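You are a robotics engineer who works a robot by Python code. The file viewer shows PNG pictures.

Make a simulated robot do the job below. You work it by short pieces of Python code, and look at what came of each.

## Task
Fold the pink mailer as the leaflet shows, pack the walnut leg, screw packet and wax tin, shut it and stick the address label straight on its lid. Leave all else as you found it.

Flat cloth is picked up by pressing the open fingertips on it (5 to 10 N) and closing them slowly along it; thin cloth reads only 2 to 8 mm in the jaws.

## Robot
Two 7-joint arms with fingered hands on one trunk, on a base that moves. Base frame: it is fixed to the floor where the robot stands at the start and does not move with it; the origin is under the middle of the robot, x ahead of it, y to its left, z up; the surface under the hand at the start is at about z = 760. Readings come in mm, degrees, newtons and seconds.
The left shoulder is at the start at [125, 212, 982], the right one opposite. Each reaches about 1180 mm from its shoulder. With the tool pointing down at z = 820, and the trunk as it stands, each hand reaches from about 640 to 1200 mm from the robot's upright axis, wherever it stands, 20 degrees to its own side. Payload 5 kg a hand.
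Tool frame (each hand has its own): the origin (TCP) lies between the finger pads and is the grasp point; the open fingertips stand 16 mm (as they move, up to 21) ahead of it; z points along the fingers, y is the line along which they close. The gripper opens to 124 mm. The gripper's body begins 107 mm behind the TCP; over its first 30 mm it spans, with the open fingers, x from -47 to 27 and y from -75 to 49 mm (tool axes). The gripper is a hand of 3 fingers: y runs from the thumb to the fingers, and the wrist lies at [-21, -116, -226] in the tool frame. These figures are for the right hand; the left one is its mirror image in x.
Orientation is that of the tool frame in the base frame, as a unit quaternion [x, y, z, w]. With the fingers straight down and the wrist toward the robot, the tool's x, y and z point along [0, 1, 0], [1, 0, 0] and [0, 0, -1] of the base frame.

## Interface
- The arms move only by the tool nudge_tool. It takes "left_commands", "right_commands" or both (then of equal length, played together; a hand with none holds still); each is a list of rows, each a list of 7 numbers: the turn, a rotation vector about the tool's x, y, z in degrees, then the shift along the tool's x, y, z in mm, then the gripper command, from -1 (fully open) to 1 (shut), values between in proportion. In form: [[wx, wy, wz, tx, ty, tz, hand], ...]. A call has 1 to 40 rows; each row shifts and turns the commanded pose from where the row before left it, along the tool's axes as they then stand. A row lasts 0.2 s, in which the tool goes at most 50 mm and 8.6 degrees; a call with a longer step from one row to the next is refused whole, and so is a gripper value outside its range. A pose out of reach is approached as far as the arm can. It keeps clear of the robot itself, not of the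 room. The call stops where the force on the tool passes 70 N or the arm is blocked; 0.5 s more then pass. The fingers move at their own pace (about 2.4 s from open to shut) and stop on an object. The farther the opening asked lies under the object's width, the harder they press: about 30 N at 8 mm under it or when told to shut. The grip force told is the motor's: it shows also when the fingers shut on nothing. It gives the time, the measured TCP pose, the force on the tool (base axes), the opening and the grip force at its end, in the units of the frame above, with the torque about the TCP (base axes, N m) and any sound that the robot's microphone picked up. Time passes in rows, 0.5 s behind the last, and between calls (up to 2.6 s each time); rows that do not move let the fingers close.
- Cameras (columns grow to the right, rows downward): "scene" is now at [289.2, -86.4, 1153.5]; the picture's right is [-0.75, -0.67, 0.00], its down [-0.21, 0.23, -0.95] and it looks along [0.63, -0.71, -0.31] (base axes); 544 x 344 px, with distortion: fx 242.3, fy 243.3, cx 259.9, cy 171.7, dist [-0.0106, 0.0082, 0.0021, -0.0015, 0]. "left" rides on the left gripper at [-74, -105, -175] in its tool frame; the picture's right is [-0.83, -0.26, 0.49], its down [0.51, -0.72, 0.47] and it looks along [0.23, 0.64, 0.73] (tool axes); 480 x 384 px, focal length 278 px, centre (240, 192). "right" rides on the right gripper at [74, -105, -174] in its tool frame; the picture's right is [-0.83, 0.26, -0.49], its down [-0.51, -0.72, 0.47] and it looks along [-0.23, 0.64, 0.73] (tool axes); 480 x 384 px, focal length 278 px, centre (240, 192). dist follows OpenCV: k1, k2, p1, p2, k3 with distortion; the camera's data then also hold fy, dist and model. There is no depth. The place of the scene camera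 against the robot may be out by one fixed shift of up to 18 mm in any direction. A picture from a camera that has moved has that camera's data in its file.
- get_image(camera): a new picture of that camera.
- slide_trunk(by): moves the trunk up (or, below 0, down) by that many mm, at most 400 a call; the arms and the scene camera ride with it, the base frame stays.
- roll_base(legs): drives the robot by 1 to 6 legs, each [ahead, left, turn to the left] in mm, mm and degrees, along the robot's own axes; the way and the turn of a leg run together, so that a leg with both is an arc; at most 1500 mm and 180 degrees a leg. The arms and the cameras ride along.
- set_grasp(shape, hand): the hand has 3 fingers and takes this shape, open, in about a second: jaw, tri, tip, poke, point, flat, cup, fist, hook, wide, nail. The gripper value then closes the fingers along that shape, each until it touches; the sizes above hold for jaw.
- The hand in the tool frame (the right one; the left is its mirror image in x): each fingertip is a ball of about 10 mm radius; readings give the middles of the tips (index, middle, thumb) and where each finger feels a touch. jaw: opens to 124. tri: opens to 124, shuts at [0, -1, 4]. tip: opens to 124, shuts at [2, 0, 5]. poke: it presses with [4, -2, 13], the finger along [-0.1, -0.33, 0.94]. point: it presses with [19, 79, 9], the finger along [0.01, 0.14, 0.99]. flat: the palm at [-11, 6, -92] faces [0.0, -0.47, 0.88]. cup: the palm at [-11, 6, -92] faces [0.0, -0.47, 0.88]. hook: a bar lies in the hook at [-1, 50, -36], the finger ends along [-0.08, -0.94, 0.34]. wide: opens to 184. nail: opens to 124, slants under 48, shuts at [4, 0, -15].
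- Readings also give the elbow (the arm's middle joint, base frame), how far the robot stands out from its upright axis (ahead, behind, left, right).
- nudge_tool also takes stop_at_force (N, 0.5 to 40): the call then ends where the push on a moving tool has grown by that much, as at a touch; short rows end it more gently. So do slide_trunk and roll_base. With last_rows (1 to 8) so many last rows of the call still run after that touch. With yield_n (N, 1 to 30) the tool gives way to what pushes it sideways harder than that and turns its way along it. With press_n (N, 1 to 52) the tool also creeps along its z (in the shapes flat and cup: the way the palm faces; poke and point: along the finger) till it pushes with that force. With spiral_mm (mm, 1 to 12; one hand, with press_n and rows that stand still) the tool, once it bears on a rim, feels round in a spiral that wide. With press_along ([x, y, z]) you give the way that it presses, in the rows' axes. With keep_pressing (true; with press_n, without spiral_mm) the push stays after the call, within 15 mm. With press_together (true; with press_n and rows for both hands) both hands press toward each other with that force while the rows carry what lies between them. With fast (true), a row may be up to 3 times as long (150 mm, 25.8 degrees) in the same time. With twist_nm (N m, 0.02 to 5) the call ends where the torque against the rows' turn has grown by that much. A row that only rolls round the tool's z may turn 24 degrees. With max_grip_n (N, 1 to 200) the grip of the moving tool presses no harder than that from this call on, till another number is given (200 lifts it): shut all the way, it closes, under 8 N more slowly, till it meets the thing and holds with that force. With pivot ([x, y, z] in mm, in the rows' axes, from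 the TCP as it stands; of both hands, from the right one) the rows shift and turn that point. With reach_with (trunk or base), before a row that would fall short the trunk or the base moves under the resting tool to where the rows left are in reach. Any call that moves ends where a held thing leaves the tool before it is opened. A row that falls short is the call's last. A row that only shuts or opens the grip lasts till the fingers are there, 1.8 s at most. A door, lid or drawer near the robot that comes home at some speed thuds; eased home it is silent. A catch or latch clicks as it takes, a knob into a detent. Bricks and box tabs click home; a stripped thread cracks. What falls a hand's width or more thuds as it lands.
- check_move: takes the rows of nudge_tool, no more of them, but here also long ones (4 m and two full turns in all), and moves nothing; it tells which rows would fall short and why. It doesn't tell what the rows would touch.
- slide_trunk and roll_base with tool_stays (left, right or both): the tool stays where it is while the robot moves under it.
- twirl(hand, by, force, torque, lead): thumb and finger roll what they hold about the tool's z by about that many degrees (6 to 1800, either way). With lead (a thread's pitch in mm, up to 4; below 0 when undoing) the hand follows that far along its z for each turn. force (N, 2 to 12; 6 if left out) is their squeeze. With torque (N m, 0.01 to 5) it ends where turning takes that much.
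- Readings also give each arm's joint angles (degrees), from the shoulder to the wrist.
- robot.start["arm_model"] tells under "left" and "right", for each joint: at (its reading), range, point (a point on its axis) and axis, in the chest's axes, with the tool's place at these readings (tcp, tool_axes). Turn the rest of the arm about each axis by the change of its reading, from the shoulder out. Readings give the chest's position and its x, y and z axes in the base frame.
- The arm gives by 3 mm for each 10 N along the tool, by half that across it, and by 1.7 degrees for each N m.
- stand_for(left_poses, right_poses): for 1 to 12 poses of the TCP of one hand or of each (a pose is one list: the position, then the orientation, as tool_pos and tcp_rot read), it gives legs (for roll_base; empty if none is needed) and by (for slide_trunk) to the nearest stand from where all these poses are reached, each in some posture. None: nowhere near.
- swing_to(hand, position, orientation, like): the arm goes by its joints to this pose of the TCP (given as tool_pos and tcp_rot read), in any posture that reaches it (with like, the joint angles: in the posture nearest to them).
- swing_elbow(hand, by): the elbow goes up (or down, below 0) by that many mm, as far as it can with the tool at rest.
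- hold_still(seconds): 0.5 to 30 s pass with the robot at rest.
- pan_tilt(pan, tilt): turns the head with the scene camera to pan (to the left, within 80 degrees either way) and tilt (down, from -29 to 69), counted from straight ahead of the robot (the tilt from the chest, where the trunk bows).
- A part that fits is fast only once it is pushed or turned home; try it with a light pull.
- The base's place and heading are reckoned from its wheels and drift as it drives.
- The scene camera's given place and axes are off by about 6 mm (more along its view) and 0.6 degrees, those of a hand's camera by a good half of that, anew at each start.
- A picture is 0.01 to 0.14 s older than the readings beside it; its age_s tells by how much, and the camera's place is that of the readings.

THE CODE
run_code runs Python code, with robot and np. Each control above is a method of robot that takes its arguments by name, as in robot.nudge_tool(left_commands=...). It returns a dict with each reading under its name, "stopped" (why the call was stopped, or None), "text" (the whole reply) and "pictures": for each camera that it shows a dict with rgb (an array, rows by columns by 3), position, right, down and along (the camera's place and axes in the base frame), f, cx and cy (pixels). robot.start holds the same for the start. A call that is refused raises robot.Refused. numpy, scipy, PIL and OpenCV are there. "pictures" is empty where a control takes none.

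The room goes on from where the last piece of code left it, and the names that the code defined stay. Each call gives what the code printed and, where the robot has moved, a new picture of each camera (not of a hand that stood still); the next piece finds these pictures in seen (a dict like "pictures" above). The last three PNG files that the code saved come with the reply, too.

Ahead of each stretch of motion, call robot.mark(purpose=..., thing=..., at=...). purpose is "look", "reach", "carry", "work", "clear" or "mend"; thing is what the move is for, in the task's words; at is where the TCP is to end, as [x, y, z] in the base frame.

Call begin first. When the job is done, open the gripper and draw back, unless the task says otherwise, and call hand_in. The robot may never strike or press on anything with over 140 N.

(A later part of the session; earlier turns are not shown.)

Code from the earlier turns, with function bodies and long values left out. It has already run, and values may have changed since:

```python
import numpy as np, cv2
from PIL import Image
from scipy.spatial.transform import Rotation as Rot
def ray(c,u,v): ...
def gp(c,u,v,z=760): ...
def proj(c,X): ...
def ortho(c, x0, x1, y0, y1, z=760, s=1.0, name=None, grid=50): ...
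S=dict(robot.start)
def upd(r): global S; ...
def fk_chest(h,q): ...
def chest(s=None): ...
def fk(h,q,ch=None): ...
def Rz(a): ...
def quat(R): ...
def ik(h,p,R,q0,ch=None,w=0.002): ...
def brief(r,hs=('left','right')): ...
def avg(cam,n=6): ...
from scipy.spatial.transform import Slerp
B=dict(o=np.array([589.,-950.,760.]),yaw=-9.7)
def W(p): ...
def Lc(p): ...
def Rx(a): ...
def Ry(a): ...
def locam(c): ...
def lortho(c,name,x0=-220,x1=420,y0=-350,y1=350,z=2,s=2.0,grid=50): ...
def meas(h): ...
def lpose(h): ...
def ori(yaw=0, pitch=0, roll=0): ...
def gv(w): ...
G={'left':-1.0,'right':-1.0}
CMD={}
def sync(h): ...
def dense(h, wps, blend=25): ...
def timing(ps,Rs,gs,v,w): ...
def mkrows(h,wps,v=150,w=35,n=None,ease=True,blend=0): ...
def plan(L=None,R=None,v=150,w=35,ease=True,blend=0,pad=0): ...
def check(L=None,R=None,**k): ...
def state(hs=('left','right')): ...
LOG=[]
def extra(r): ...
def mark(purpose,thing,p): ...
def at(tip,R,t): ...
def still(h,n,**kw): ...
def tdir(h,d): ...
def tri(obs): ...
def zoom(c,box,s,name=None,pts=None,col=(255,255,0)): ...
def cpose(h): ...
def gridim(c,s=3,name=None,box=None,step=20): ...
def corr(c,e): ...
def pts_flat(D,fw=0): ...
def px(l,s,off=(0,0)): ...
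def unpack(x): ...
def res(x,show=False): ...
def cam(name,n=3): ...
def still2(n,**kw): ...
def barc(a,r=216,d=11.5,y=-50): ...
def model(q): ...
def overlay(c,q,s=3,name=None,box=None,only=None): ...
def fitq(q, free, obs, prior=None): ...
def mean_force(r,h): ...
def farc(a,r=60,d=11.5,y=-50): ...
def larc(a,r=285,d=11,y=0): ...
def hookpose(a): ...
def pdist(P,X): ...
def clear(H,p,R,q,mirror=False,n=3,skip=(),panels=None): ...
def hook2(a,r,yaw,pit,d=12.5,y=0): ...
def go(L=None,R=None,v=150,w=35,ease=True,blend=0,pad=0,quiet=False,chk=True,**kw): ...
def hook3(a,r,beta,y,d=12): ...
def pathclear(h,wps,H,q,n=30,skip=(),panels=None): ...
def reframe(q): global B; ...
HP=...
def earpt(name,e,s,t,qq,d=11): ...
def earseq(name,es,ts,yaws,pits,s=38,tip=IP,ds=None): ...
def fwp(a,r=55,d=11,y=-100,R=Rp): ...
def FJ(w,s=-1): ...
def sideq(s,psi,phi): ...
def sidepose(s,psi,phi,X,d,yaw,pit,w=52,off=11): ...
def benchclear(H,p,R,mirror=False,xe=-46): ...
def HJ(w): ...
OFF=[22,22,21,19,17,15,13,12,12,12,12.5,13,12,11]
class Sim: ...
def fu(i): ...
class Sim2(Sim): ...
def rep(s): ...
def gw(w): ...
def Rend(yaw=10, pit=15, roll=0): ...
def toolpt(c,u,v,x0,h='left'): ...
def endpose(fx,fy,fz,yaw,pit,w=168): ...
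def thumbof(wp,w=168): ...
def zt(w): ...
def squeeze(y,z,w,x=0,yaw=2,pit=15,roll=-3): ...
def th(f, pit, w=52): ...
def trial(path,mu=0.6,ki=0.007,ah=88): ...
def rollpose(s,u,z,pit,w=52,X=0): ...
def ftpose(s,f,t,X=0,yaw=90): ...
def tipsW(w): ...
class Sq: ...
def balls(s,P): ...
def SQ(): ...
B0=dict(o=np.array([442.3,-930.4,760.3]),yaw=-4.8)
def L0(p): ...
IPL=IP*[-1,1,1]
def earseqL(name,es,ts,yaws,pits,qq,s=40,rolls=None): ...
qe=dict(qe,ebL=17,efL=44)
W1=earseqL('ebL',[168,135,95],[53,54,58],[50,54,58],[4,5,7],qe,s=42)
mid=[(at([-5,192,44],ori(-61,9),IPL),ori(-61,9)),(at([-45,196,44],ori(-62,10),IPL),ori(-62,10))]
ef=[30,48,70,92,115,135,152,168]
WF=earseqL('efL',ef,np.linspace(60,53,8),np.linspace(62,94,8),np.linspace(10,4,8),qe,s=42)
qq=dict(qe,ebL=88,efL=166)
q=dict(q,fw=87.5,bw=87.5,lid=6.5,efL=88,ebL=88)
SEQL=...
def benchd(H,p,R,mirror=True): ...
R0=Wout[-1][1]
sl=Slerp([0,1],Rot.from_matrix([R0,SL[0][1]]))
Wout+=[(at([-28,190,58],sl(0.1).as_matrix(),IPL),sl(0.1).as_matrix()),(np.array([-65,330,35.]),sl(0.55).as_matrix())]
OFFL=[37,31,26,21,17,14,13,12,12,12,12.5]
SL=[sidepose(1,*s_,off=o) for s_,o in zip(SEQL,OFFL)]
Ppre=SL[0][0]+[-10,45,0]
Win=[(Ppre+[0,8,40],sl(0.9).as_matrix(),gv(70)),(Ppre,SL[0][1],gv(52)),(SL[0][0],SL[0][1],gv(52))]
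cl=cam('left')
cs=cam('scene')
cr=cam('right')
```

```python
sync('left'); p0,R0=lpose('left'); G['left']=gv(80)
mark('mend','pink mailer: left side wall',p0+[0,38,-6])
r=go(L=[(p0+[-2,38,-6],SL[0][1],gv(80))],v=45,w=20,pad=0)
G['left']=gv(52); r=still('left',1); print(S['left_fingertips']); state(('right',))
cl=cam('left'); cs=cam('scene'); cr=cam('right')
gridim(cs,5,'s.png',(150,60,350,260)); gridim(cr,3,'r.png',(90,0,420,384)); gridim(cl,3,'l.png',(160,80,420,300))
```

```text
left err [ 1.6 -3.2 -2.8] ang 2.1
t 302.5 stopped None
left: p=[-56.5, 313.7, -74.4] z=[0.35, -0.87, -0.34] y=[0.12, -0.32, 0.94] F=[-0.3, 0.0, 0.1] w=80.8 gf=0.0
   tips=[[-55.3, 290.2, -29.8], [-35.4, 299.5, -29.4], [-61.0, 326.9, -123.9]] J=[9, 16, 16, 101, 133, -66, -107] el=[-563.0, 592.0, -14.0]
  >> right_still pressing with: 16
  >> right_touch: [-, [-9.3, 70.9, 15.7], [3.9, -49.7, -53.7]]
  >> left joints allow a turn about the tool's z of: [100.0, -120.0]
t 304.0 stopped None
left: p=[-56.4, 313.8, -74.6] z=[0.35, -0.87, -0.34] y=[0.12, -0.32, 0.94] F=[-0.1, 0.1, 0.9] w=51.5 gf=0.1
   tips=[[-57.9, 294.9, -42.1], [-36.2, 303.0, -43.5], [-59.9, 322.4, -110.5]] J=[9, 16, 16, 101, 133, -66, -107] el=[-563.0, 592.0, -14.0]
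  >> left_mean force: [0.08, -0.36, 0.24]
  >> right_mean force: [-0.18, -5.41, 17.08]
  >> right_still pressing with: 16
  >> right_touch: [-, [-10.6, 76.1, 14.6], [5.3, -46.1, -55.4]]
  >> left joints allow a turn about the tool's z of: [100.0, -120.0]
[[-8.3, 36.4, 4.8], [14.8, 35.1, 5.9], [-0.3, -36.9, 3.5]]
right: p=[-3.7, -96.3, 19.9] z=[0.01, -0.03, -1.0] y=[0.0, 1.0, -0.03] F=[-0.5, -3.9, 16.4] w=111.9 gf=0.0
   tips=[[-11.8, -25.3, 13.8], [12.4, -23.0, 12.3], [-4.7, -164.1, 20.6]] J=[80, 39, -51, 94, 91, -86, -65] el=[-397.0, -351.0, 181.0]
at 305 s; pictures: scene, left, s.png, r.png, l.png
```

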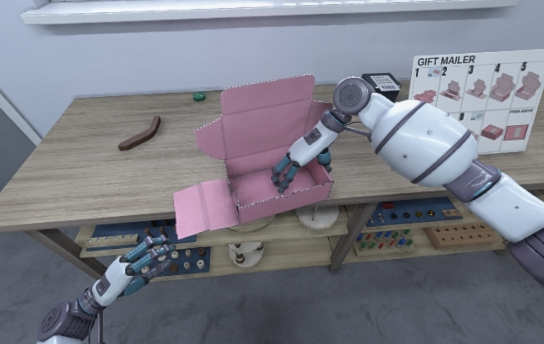

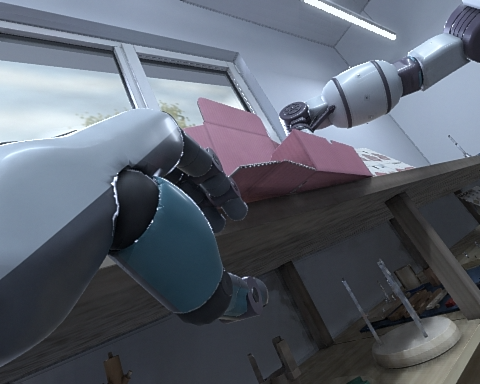

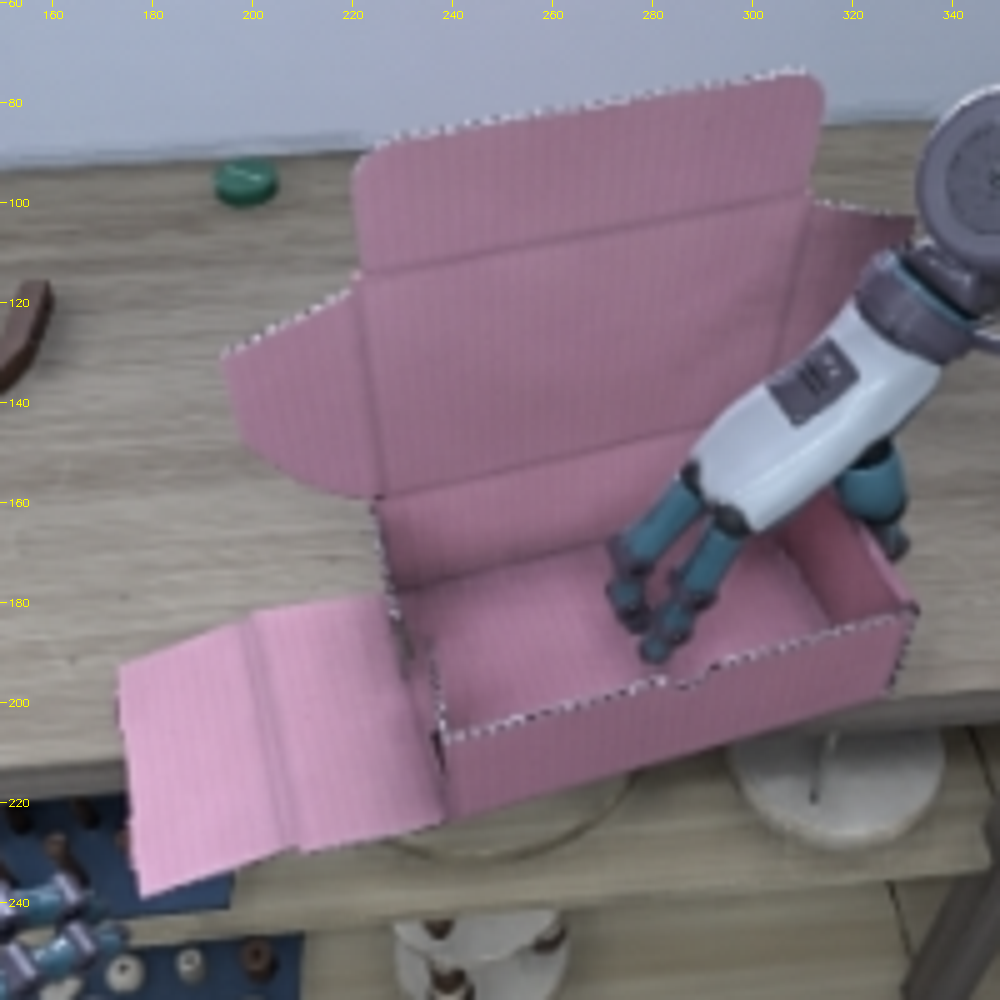

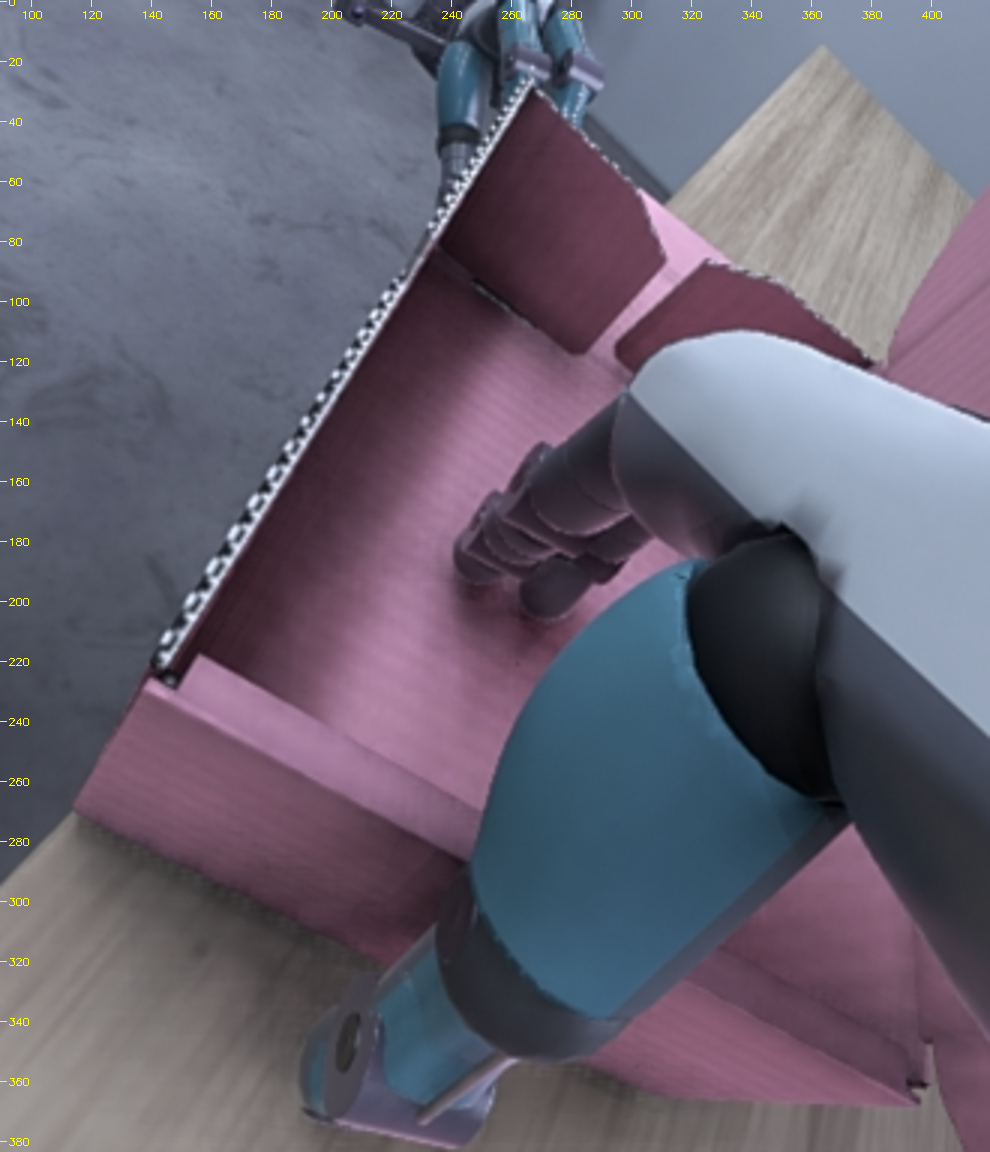

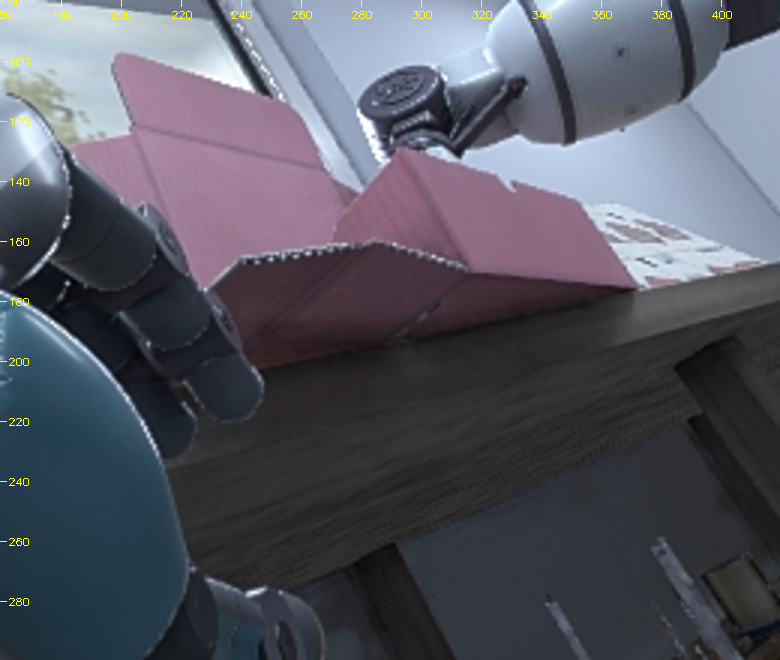

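```python
obsS={('base',2):(228.5,178),('fw',2):(238.5,207.5),('fw',6):(332,181.5),('base',0):(327.5,198),('base',3):(238,223.5),('lid',2):(221.5,114.5),('lid',3):(311.5,98),('soL',2):(199.5,182),('soL',3):(209,229.5),('siL',2):(173.5,193),('siL',3):(178,238.5)}
obsR={('fw',2):(267,27),('efL',3):(311,86),('efL',2):(286,116),('ebL',3):(325,87),('ebL',5):(382,121),('soR',3):(138,227),('soR',0):(114,268),('soR',2):(396,367)}
obsL={('fw',2):(293,130),('base',3):(315,170),('base',0):(371,176),('fw',6):(354,148),('soL',3):(284,160),('siL',3):(240,166)}
q1=fitq(dict(q,soL=10,stL=-10,siL=-10),['x','y','yaw','fw','bw','lid','efL','ebL','soL','stL','siL'],[(cl,obsL),(cs,obsS),(cr,obsR)],prior=dict(stL=8,siL=8))
q=reframe(q1); print(B); state(); M=model(q)[0]
for k in('soL','siL','efL','ebL'): print(k,M[k].round(1).tolist())
print('bench edge',L0([-46,-200,0]).round(),L0([-46,0,0]).round(),L0([-46,280,0]).round())
overlay(cl,q,3,'l.png',(160,80,420,300)); overlay(cs,q,4,'s.png',(130,60,360,260))
```

```text
res [-1.4 -1.4  0.9 -0.2  1.1 -1.  -2.1 -1.9 -0.7  0.1 -0.8  0.3 -1.6  0.3
  1.  -0.4  1.   0.3  0.   0.2  2.3 -0.4 -0.1 -0.   1.3 -0.6  1.5  0.1
  1.7  0.3  0.6 -0.3  0.9  0.   0.2 -0.6  1.  -0.1 -1.2  0.  -0.1 -0.
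 -0.7  1.7  2.1  0.9 -0.2  0.1 -5.2 -1.6]
{'bw': 87.1, 'lid': 6.9, 'fw': 88.6, 'x': 6.1, 'yaw': -1.0, 'y': -14.6, 'ebR': 90, 'ebL': 82.6, 'efR': 90, 'soR': 90, 'stR': 90, 'siR': 90, 'z': 0, 'efL': 93.2, 'soL': 7.4, 'stL': -7.3, 'siL': -7.5}
{'o': array([ 442.9590836 , -973.09567417,  760.3       ]), 'yaw': 7.800000000000001}
left: p=[-68.2, 327.3, -74.6] z=[0.37, -0.86, -0.34] y=[0.13, -0.32, 0.94] F=[-0.1, 0.1, 0.9] w=51.5 gf=0.1
   tips=[[-69.4, 308.3, -42.1], [-47.9, 316.8, -43.5], [-71.9, 335.8, -110.5]] J=[9, 16, 16, 101, 133, -66, -107] el=[-580.0, 596.0, -14.0]
right: p=[-8.3, -81.8, 19.9] z=[0.01, -0.03, -1.0] y=[-0.02, 1.0, -0.03] F=[-0.4, -3.9, 16.4] w=111.9 gf=0.0
   tips=[[-17.7, -11.0, 13.8], [6.5, -8.3, 12.3], [-8.2, -149.6, 20.6]] J=[80, 39, -51, 94, 91, -86, -65] el=[-397.0, -343.0, 181.0]
soL [[-80.0, 125.5, 1.0], [80.0, 125.5, 1.0], [80.0, 200.9, 10.8], [-80.0, 200.9, 10.8]]
siL [[-76.0, 207.2, 10.8], [76.0, 207.2, 10.8], [73.5, 280.1, 1.3], [-73.5, 280.1, 1.3]]
efL [[-79.1, 123.0, 4.0], [-9.2, 119.1, 6.7], [-5.3, 118.9, 9.8], [-6.5, 118.9, 59.8], [-31.8, 120.3, 72.2], [-80.8, 123.0, 75.0]]
ebL [[79.2, 123.0, 4.0], [9.9, 132.0, 8.5], [6.1, 132.5, 11.7], [8.6, 132.5, 61.6], [34.0, 129.3, 73.4], [82.7, 123.0, 74.9]]
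bench edge [ -83. -143.    0.] [-40.  52.   0.] [ 21. 326.   0.]
at 305 s; pictures: l.png, s.png
```

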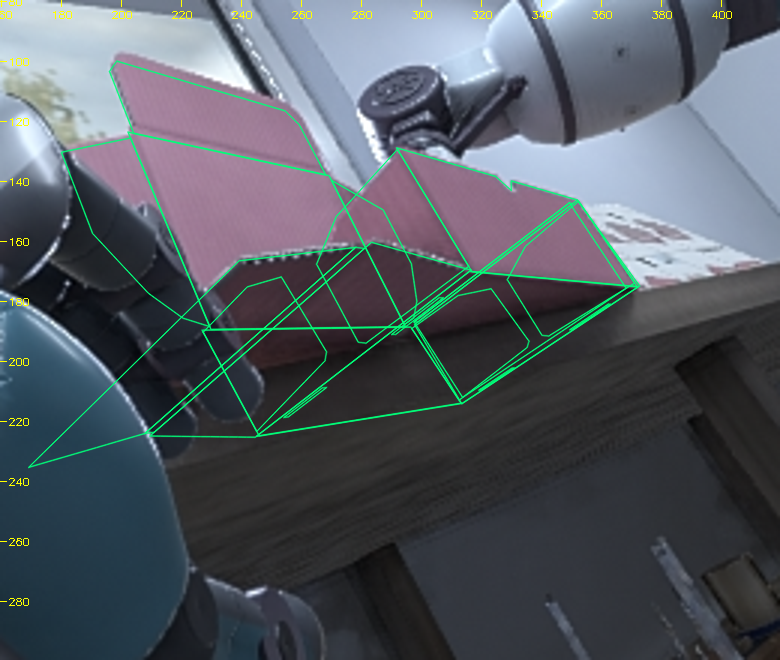

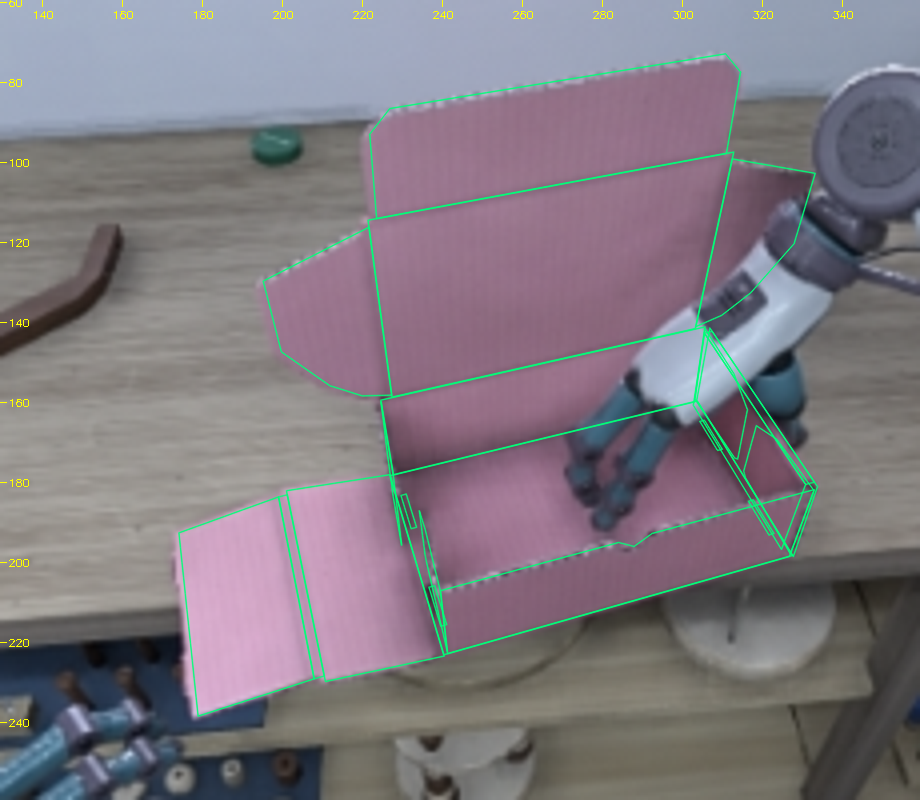

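```python
sync('left'); q=dict(q,soL=0,stL=0,siL=0)
OFFL=[42,30,25,21,17,14,13,12,12,12,12.5]
SEQL[0]=(0,0,-48,60,68,72); SEQL[1]=(12,0,-47,57,68,72); SEQL[2]=(25,2,-43,54,70,72)
SL=[sidepose(1,*s_,off=o) for s_,o in zip(SEQL,OFFL)]
for s_,(p,R) in list(zip(SEQL,SL))[:3]: print(benchd(HJ(52),p,R),clear(HJ(52),p,R,dict(q,**sideq(1,s_[0],s_[1])),mirror=True,n=3))
mark('work','pink mailer: left side wall up',SL[5][0])
r=go(L=[(p,R,gv(52)) for p,R in SL[:6]],v=70,w=25,blend=0.12,pad=1); state(('right',))
cl=cam('left'); cs=cam('scene'); cr=cam('right')
qq=dict(q,**sideq(1,60,9)); overlay(cs,qq,4,'s.png',(130,60,360,260)); overlay(cr,qq,4,'r.png',(200,0,420,170),only=['base','so'])
```

```text
(35, 'mt') [(-1, 'i2', 'siL'), (9, 'm2', 'siL'), (9, 'i1', 'siL')]
(34, 'mt') [(-1, 'i1', 'siL'), (1, 'm1', 'siL'), (5, 'i2', 'siL')]
(43, 'mt') [(-3, 'i1', 'siL'), (1, 'm1', 'siL'), (10, 'i2', 'siL')]
left err [-1.1  0.4 -1. ] ang 0.2
t 309.5 stopped None
left: p=[-24.4, 216.2, 84.1] z=[0.09, -0.92, -0.37] y=[0.04, -0.37, 0.93] F=[-0.5, 1.0, -0.8] w=52.7 gf=0.2
   tips=[[-30.9, 197.4, 116.0], [-5.9, 201.4, 116.3], [-25.6, 226.9, 49.2]] J=[24, 27, 3, 111, 128, -58, -84] el=[-434.0, 636.0, -6.0]
  >> left_touch: [[-12.9, 37.3, 15.1], -, -]
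  >> right_still pressing with: 16
  >> right_touch: [-, [-9.9, 74.9, 15.5], [4.6, -46.6, -54.0]]
  >> left joints allow a turn about the tool's z of: [130.0, -90.0]
right: p=[-7.1, -80.4, 20.8] z=[0.01, -0.03, -1.0] y=[-0.02, 1.0, -0.03] F=[0.2, -3.3, 16.0] w=112.2 gf=0.0
   tips=[[-16.5, -9.5, 15.1], [7.4, -9.0, 14.8], [-5.7, -148.6, 20.3]] J=[80, 38, -51, 94, 91, -86, -65] el=[-397.0, -343.0, 181.0]
at 310 s; pictures: scene, right, left, s.png, r.png
```

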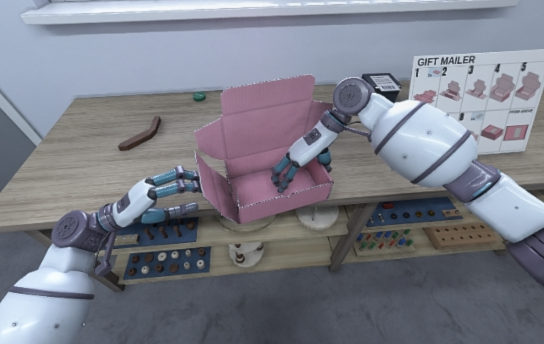

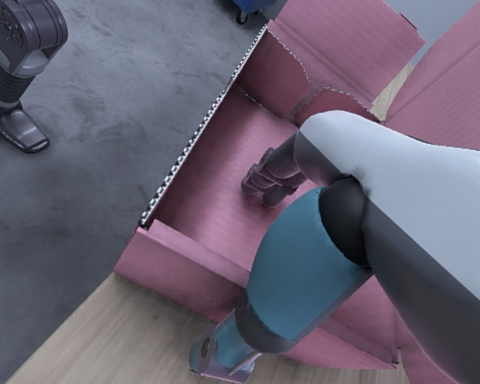

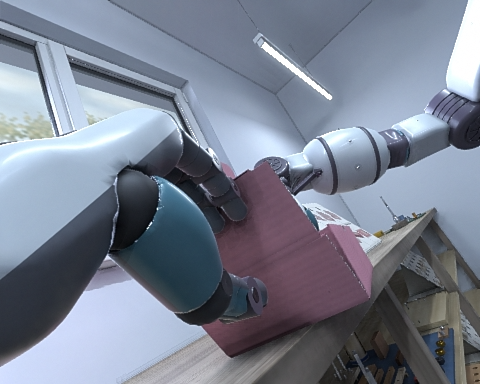

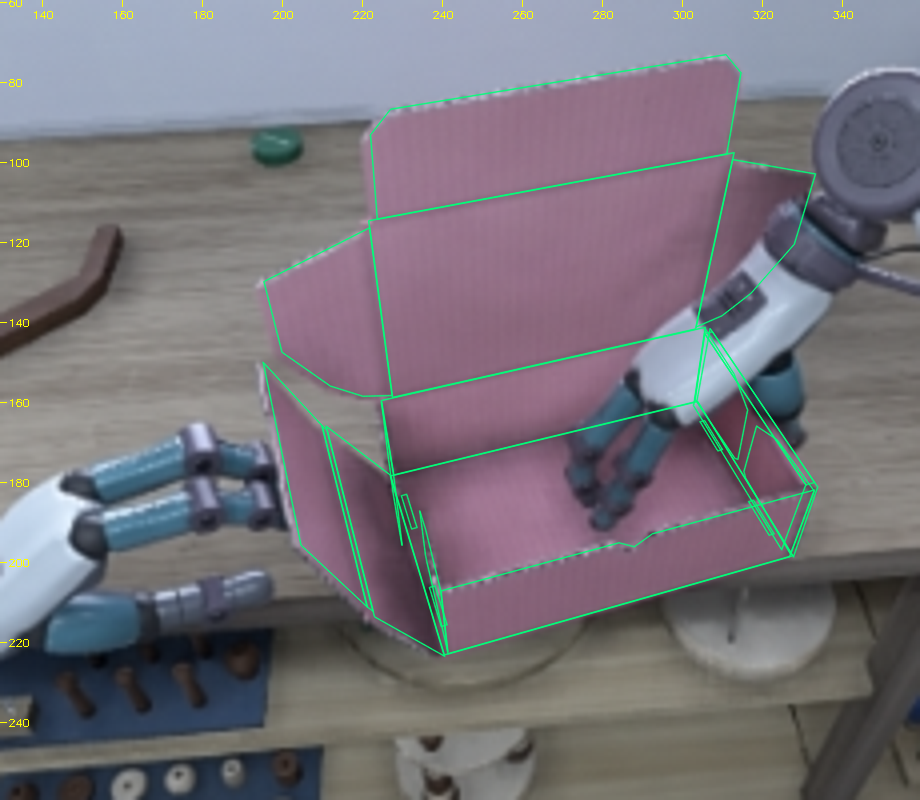

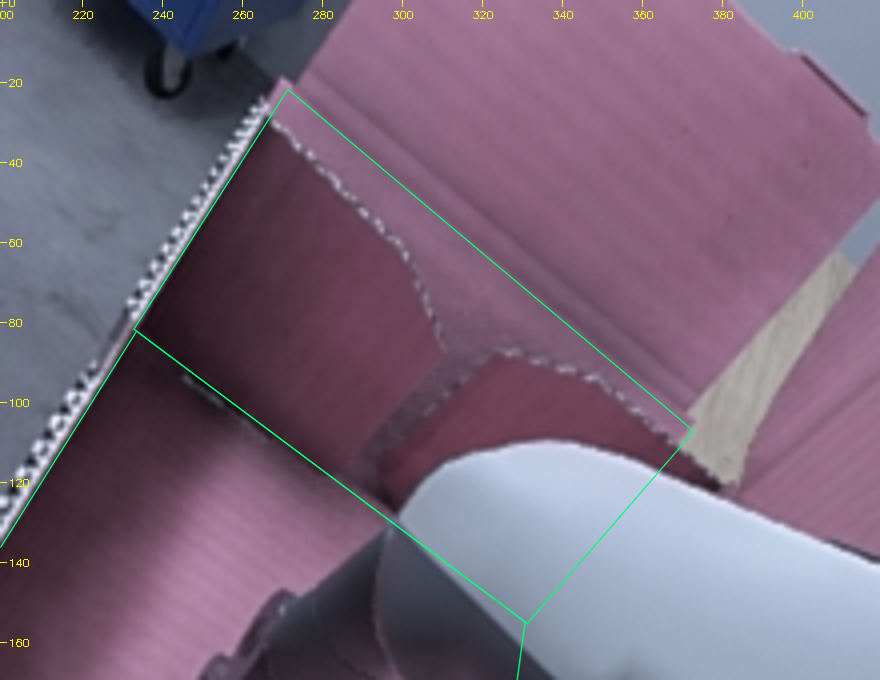

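```python
wps=[(p,R,gv(52)) for p,R in SL[6:]]
r=go(L=wps,v=60,w=25,blend=0.12,pad=0,stop_at_force=None) if False else go(L=wps,v=60,w=25,blend=0.12)
cs=cam('scene'); cr=cam('right'); cl=cam('left')
qq=dict(q,**sideq(1,91,62)); overlay(cs,qq,4,'s.png',(130,60,360,260)); overlay(cr,qq,3,'r.png',(180,0,460,200),only=['base','so','si']); overlay(cl,qq,2,'l.png',only=['base','so','si','fw'])
```

```text
left err [-1.   0.9  2.4] ang 0.4
t 315.4 stopped None
left: p=[-4.5, 109.4, 102.6] z=[-0.01, -0.54, -0.84] y=[-0.0, -0.84, 0.54] F=[0.4, 0.9, 2.4] w=53.8 gf=0.1
   tips=[[-13.8, 76.3, 118.7], [12.5, 77.2, 119.3], [-4.6, 138.3, 80.3]] J=[53, 43, -27, 116, 92, -52, -40] el=[-232.0, 668.0, 94.0]
  >> left_touch: [[-14.7, 39.0, 16.9], [14.0, 34.2, 15.6], -]
  >> right_still pressing with: 16
  >> right_touch: [-, [-11.7, 74.5, 15.9], [4.5, -46.8, -55.1]]
  >> left joints allow a turn about the tool's z of: [170.0, -120.0]
at 316 s; pictures: scene, left, s.png, r.png, l.png
```

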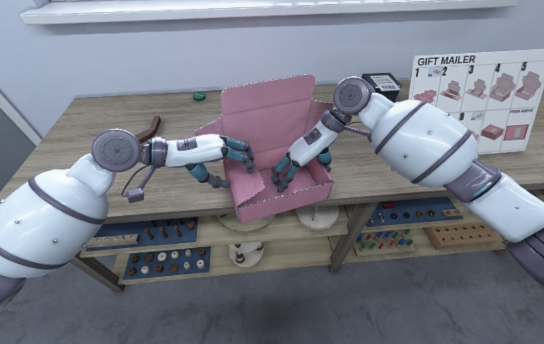

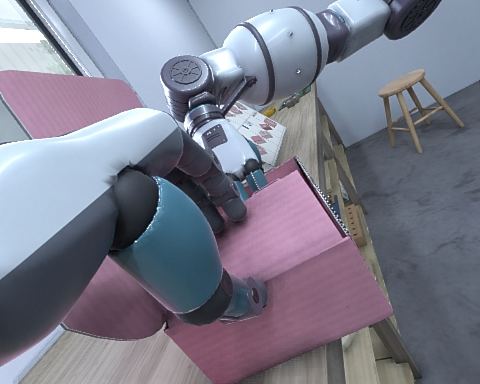

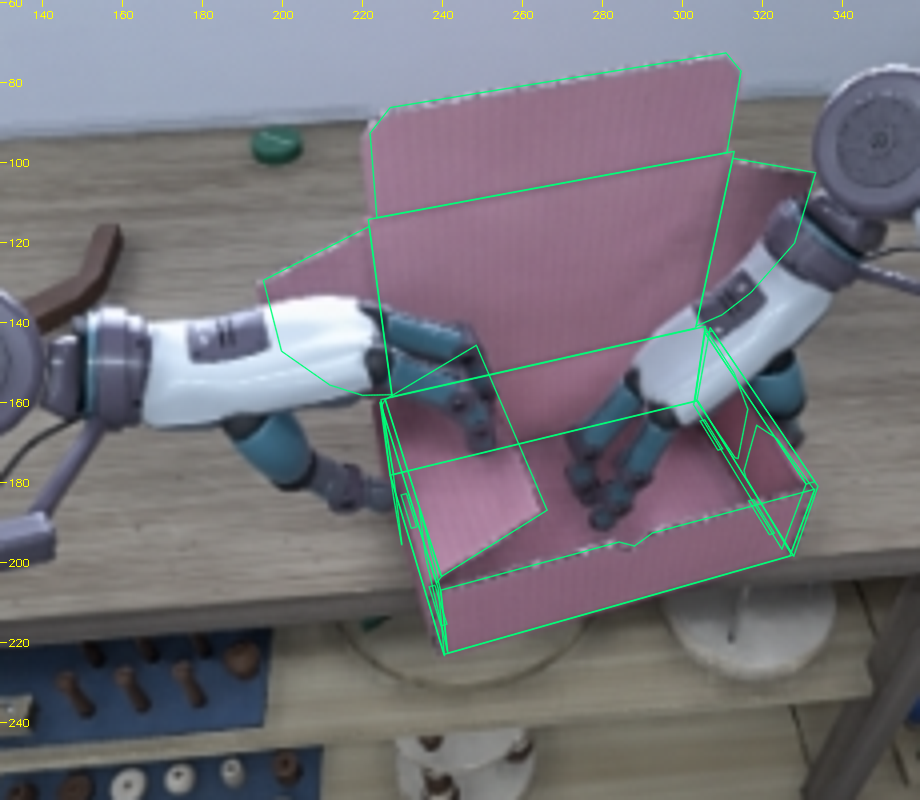

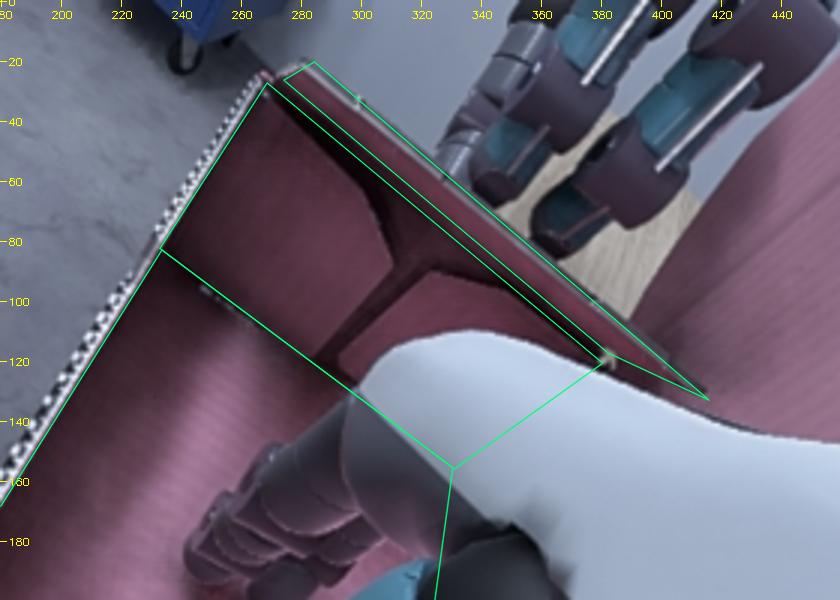

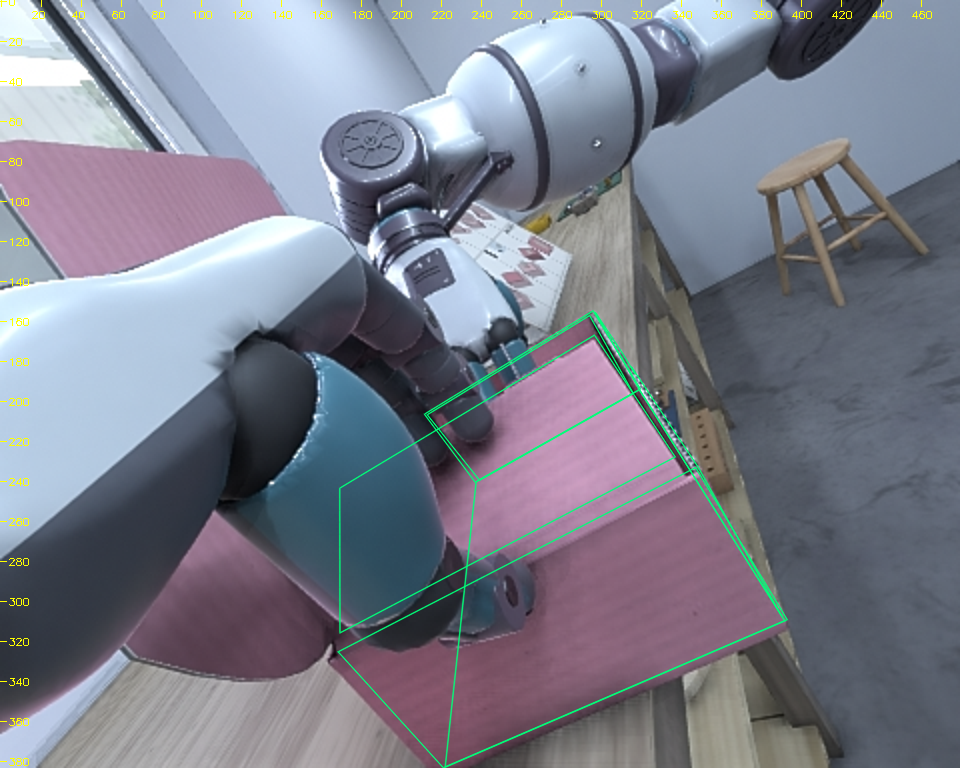

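```python
sync('left')
wps=[]
for f,t in[((53,103),(-14,74)),((57,88),(-14,70)),((59,72),(-14,66)),((56,55),(-13.5,56))]:
    wp,w,pit=ftpose(1,f,t,X=0); wps.append(wp); print(wp[0].round(),round(w),round(pit))
pathclear('left',wps,HJ(52),q,n=5,panels=('lid','du','tk','bw','fw'))
mark('work','pink mailer: roll left inner wall over',wps[-1][0])
r=go(L=wps,v=45,w=22,blend=0.12,max_grip_n=200); state(('right',))
if not r['stopped'] and abs(S['left_ft_force'][2])<9:
    wps=[]
    for f,t in[((46,41),(-12.5,43)),((35,28),(-12.5,29)),((26,20),(-12.5,20)),((15,18),(-12,18))]:
        wp,w,pit=ftpose(1,f,t,X=0); wps.append(wp); print(wp[0].round(),round(w),round(pit))
    mark('work','pink mailer: lock left inner wall',wps[-1][0])
    r=go(L=wps,v=22,w=22,pad=4,blend=0.15); state(('right',)); print(S['left_fingertips'])
cr=cam('right'); gridim(cr,4,'r.png',(200,0,440,200))
```

```text
[ -4. 108.  93.] 52 23
[ -4. 105.  84.] 53 14
[ -4. 103.  74.] 53 5
[ -4. 104.  60.] 49 -1
0.0:42palm/duL L498 z69 | 0.9:36palm2/duL L489 z64 | 1.8:32palm2/duL L480 z61 | 2.7:31palm2/duL L468 z57 | 4.0:29wb/duL L458 z45
left err [-0.9 -0.   0.1] ang 0.3
t 318.8 stopped None
left: p=[-4.4, 104.2, 60.3] z=[0.0, 0.02, -1.0] y=[-0.0, -1.0, -0.02] F=[0.5, 3.5, 5.2] w=45.8 gf=2.8
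   tips=[[-12.5, 75.2, 56.1], [10.5, 73.0, 55.8], [-4.1, 138.4, 58.1]] J=[72, 39, -45, 115, 69, -77, -17] el=[-138.0, 602.0, 143.0]
  >> left_touch: [-, [12.9, 29.3, 15.0], [0.4, -24.9, 3.0]]
  >> right_still pressing with: 16
  >> right_touch: [-, [-10.5, 74.6, 16.0], [4.3, -47.5, -54.9]]
  >> left joints allow a turn about the tool's z of: [180.0, -90.0]
right: p=[-7.3, -80.2, 20.5] z=[0.01, -0.03, -1.0] y=[-0.02, 1.0, -0.03] F=[0.9, -2.9, 15.8] w=113.4 gf=0.0
   tips=[[-16.7, -9.3, 14.7], [7.3, -8.5, 13.6], [-7.2, -147.7, 20.3]] J=[80, 38, -51, 94, 91, -86, -65] el=[-394.0, -340.0, 179.0]
[ -4. 109.  47.] 38 -2
[ -4. 114.  33.] 27 -1
[ -4. 119.  25.] 18 0
[ -4. 124.  23.] 6 0
left err [ 0.  -3.2 10.2] ang 1.0
t 322.6 stopped None
left: p=[-3.5, 120.8, 32.9] z=[0.01, -0.01, -1.0] y=[-0.0, -1.0, 0.01] F=[0.3, -2.6, 22.9] w=27.0 gf=30.0
   tips=[[-11.5, 100.9, 29.4], [12.2, 99.0, 28.9], [-4.0, 138.6, 30.5]] J=[68, 41, -44, 114, 70, -72, -21] el=[-155.0, 623.0, 136.0]
  >> left_mean force: [1.39, -4.08, 22.37]
  >> left_touch: [[-7.6, 15.3, 6.3], [16.1, 14.8, 6.0], [0.1, -9.4, 1.8]]
  >> right_mean force: [2.27, -3.13, 16.32]
  >> right_still pressing with: 16
  >> right_touch: [-, [-11.0, 74.8, 15.0], [5.0, -45.3, -54.9]]
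  >> left joints allow a turn about the tool's z of: [180.0, -100.0]
right: p=[-7.6, -80.5, 20.4] z=[0.01, -0.03, -1.0] y=[-0.01, 1.0, -0.03] F=[1.4, -3.4, 16.6] w=111.8 gf=0.0
   tips=[[-16.8, -9.7, 14.5], [7.6, -7.2, 13.2], [-7.6, -148.1, 20.2]] J=[80, 38, -51, 94, 91, -86, -65] el=[-395.0, -340.0, 180.0]
[[-7.9, 19.9, 3.7], [15.8, 21.7, 4.4], [-0.6, -17.8, 2.1]]
at 323 s; pictures: scene, left, r.png
```

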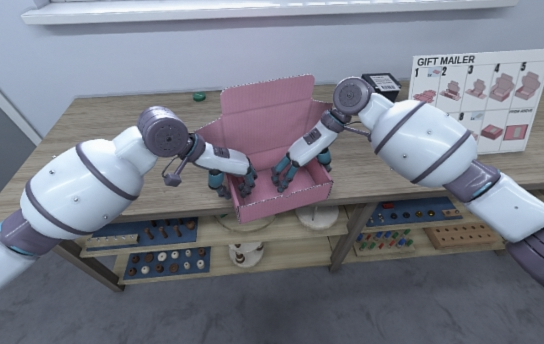

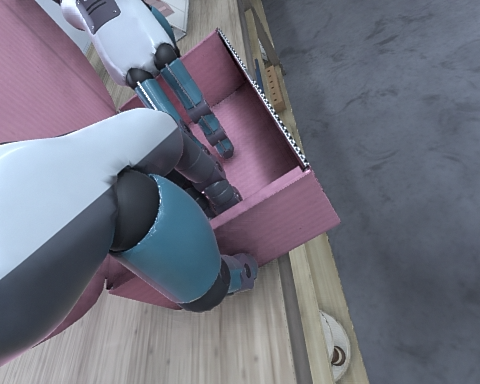

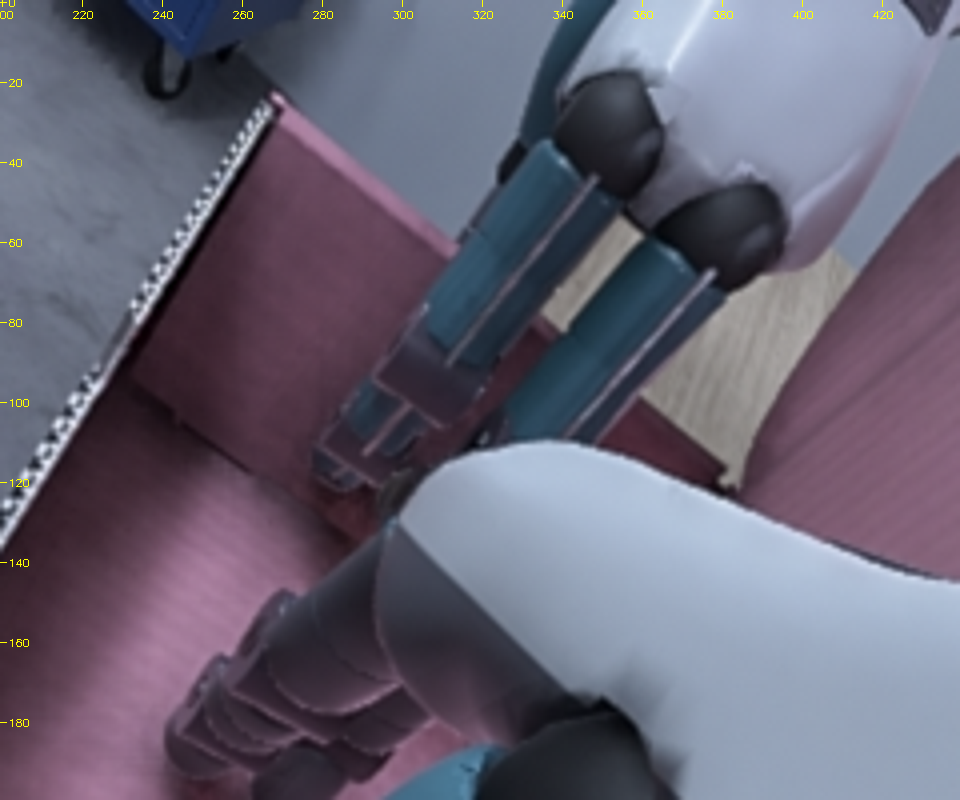

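```python
pc,Rc=Lc(CMD['left'][0]),Rz(-B['yaw'])@CMD['left'][1]; print(pc)
G['left']=1.0
r=go(L=[(pc+[0,-2,10],Rc,1.0)],v=15,w=10,pad=4); print(S['left_fingertips'])
```

```text
[ -3.5 124.   22.7]
left err [-0.7  1.3 -2.7] ang 0.4
t 327.2 stopped None
left: p=[-4.2, 123.3, 30.0] z=[0.0, 0.01, -1.0] y=[-0.0, -1.0, -0.01] F=[-1.0, 11.7, 2.7] w=15.4 gf=30.4
   tips=[[-12.5, 112.0, 28.1], [11.4, 111.3, 27.6], [-3.9, 136.2, 28.8]] J=[69, 41, -44, 115, 70, -74, -20] el=[-153.0, 626.0, 137.0]
  >> left_mean force: [-2.34, 9.78, 2.84]
  >> left_touch: [[-8.3, 4.8, 1.9], [15.4, 4.5, 1.6], [-0.5, -6.0, 0.8]]
  >> right_mean force: [1.51, -4.95, 16.66]
  >> right_still pressing with: 16
  >> right_touch: [-, [-10.1, 74.7, 14.9], [4.8, -46.8, -55.7]]
  >> left joints allow a turn about the tool's z of: [180.0, -100.0]
[[-8.3, 11.3, 1.8], [15.6, 12.0, 2.4], [0.3, -12.9, 1.3]]
at 327 s; pictures: scene, left
```

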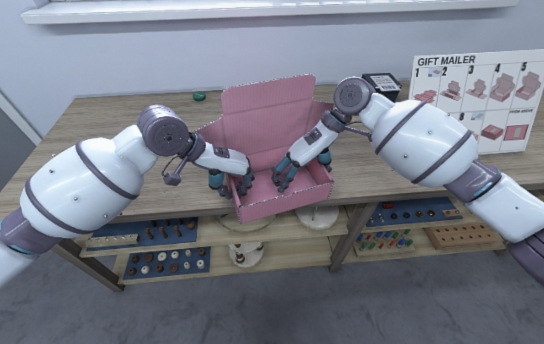

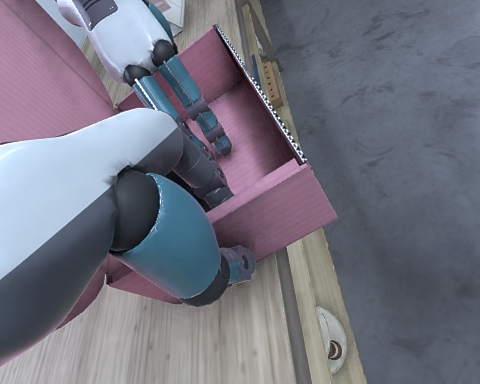

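```python
print([l for l in LOG[-1]['text'].split('\n') if 'hear' in l])
cr=cam('right',5); im=gridim(cr,6,None,(210,10,400,170)); Image.fromarray(np.clip(im.astype(float)*1.5,0,255).astype(np.uint8)).save('r.png')
cl=cam('left',4); gridim(cl,4,'l.png',(170,100,360,310))
```

```text
[]
at 330 s; pictures: r.png, l.png
```

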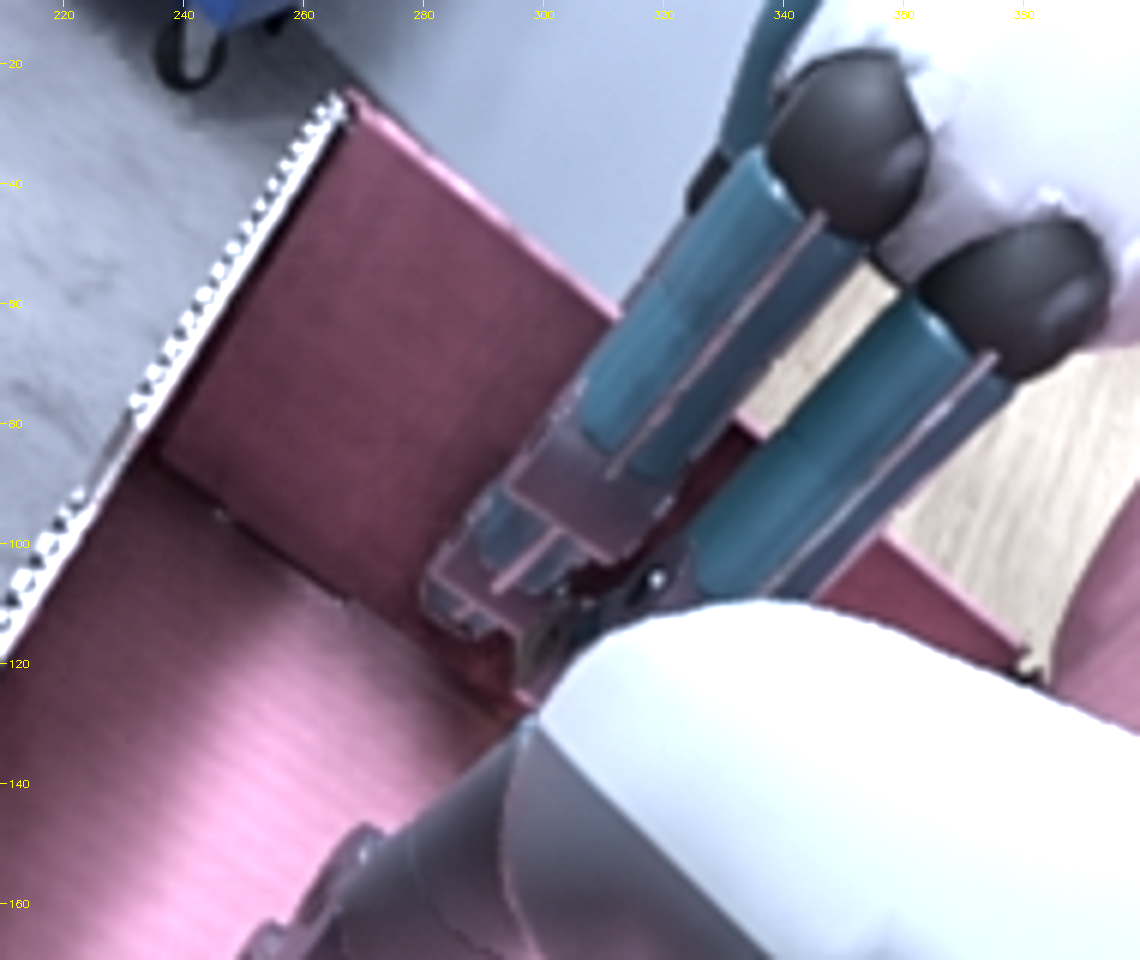

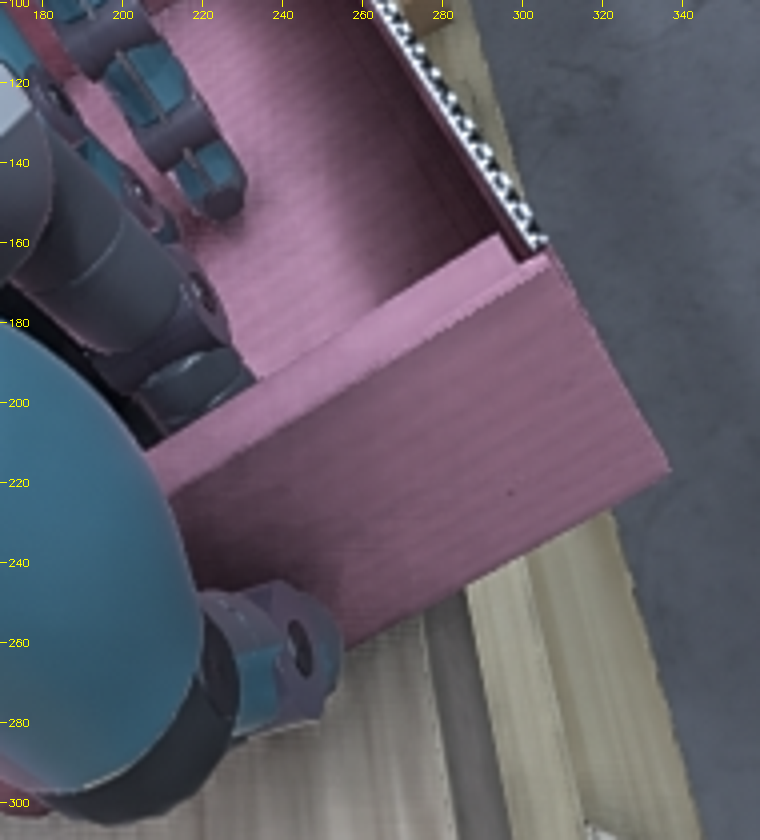

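```python
pc,Rc=Lc(CMD['left'][0]),Rz(-B['yaw'])@CMD['left'][1]
r=go(L=[(pc+[0,3.5,-4],Rc,1.0)],v=12,w=10,pad=3); print(S['left_fingertips'])
```

```text
left err [-0.3 -1.1  3.4] ang 0.3
t 333.7 stopped None
left: p=[-3.8, 124.4, 32.1] z=[0.0, -0.0, -1.0] y=[-0.0, -1.0, 0.0] F=[-2.5, 3.0, 12.1] w=14.0 gf=30.3
   tips=[[-12.3, 110.9, 28.8], [11.6, 112.0, 30.5], [-3.9, 134.9, 30.7]] J=[68, 41, -44, 115, 70, -73, -21] el=[-158.0, 630.0, 139.0]
  >> left_mean force: [-2.07, 3.61, 11.4]
  >> left_touch: [[-8.3, 6.0, 3.1], [16.0, 5.2, 2.2], [-0.8, -4.2, 1.3]]
  >> right_mean force: [1.75, -5.86, 17.3]
  >> right_still pressing with: 16
  >> right_touch: [-, [-10.9, 75.3, 16.4], [5.3, -46.2, -53.8]]
  >> left joints allow a turn about the tool's z of: [180.0, -100.0]
[[-8.4, 13.5, 3.3], [15.5, 12.3, 1.7], [-0.1, -10.5, 1.4]]
at 334 s; pictures: scene
```

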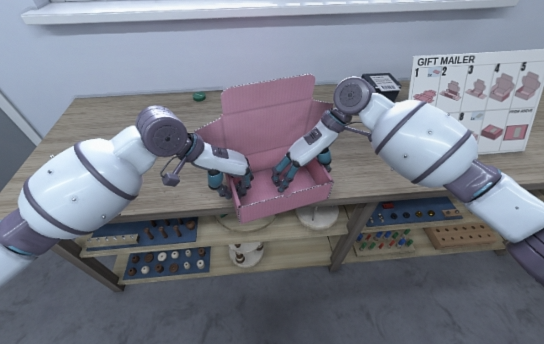

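```python
pc,Rc=Lc(CMD['left'][0]),Rz(-B['yaw'])@CMD['left'][1]
G['left']=gv(12)
r=go(L=[(pc+[0,-1,1],Rc,gv(20)),(pc+[0,-4,1],Rc,gv(36))],v=5,w=10,pad=2); print(S['left_fingertips'])
cr=cam('right',5); im=gridim(cr,6,None,(210,10,400,170)); Image.fromarray(np.clip(im.astype(float)*1.5,0,255).astype(np.uint8)).save('r.png')
```

```text
left err [-0.2 -1.9 -1.9] ang 0.4
t 338.5 stopped None
left: p=[-3.7, 119.6, 27.8] z=[0.0, -0.0, -1.0] y=[-0.01, -1.0, 0.0] F=[1.1, -1.0, 0.3] w=35.4 gf=0.1
   tips=[[-12.1, 92.1, 23.4], [13.0, 91.4, 23.1], [-3.1, 148.7, 23.4]] J=[68, 41, -45, 114, 69, -73, -20] el=[-155.0, 624.0, 136.0]
  >> left_mean force: [0.22, 0.02, -0.05]
  >> right_mean force: [0.45, -5.18, 17.38]
  >> right_still pressing with: 16
  >> right_touch: [-, [-10.9, 74.7, 16.1], [4.6, -46.1, -55.2]]
  >> left joints allow a turn about the tool's z of: [180.0, -100.0]
  >> heard: click, click
[[-8.3, 27.5, 4.4], [16.8, 28.1, 4.8], [0.4, -29.1, 4.4]]
at 339 s; pictures: scene, left, r.png
```

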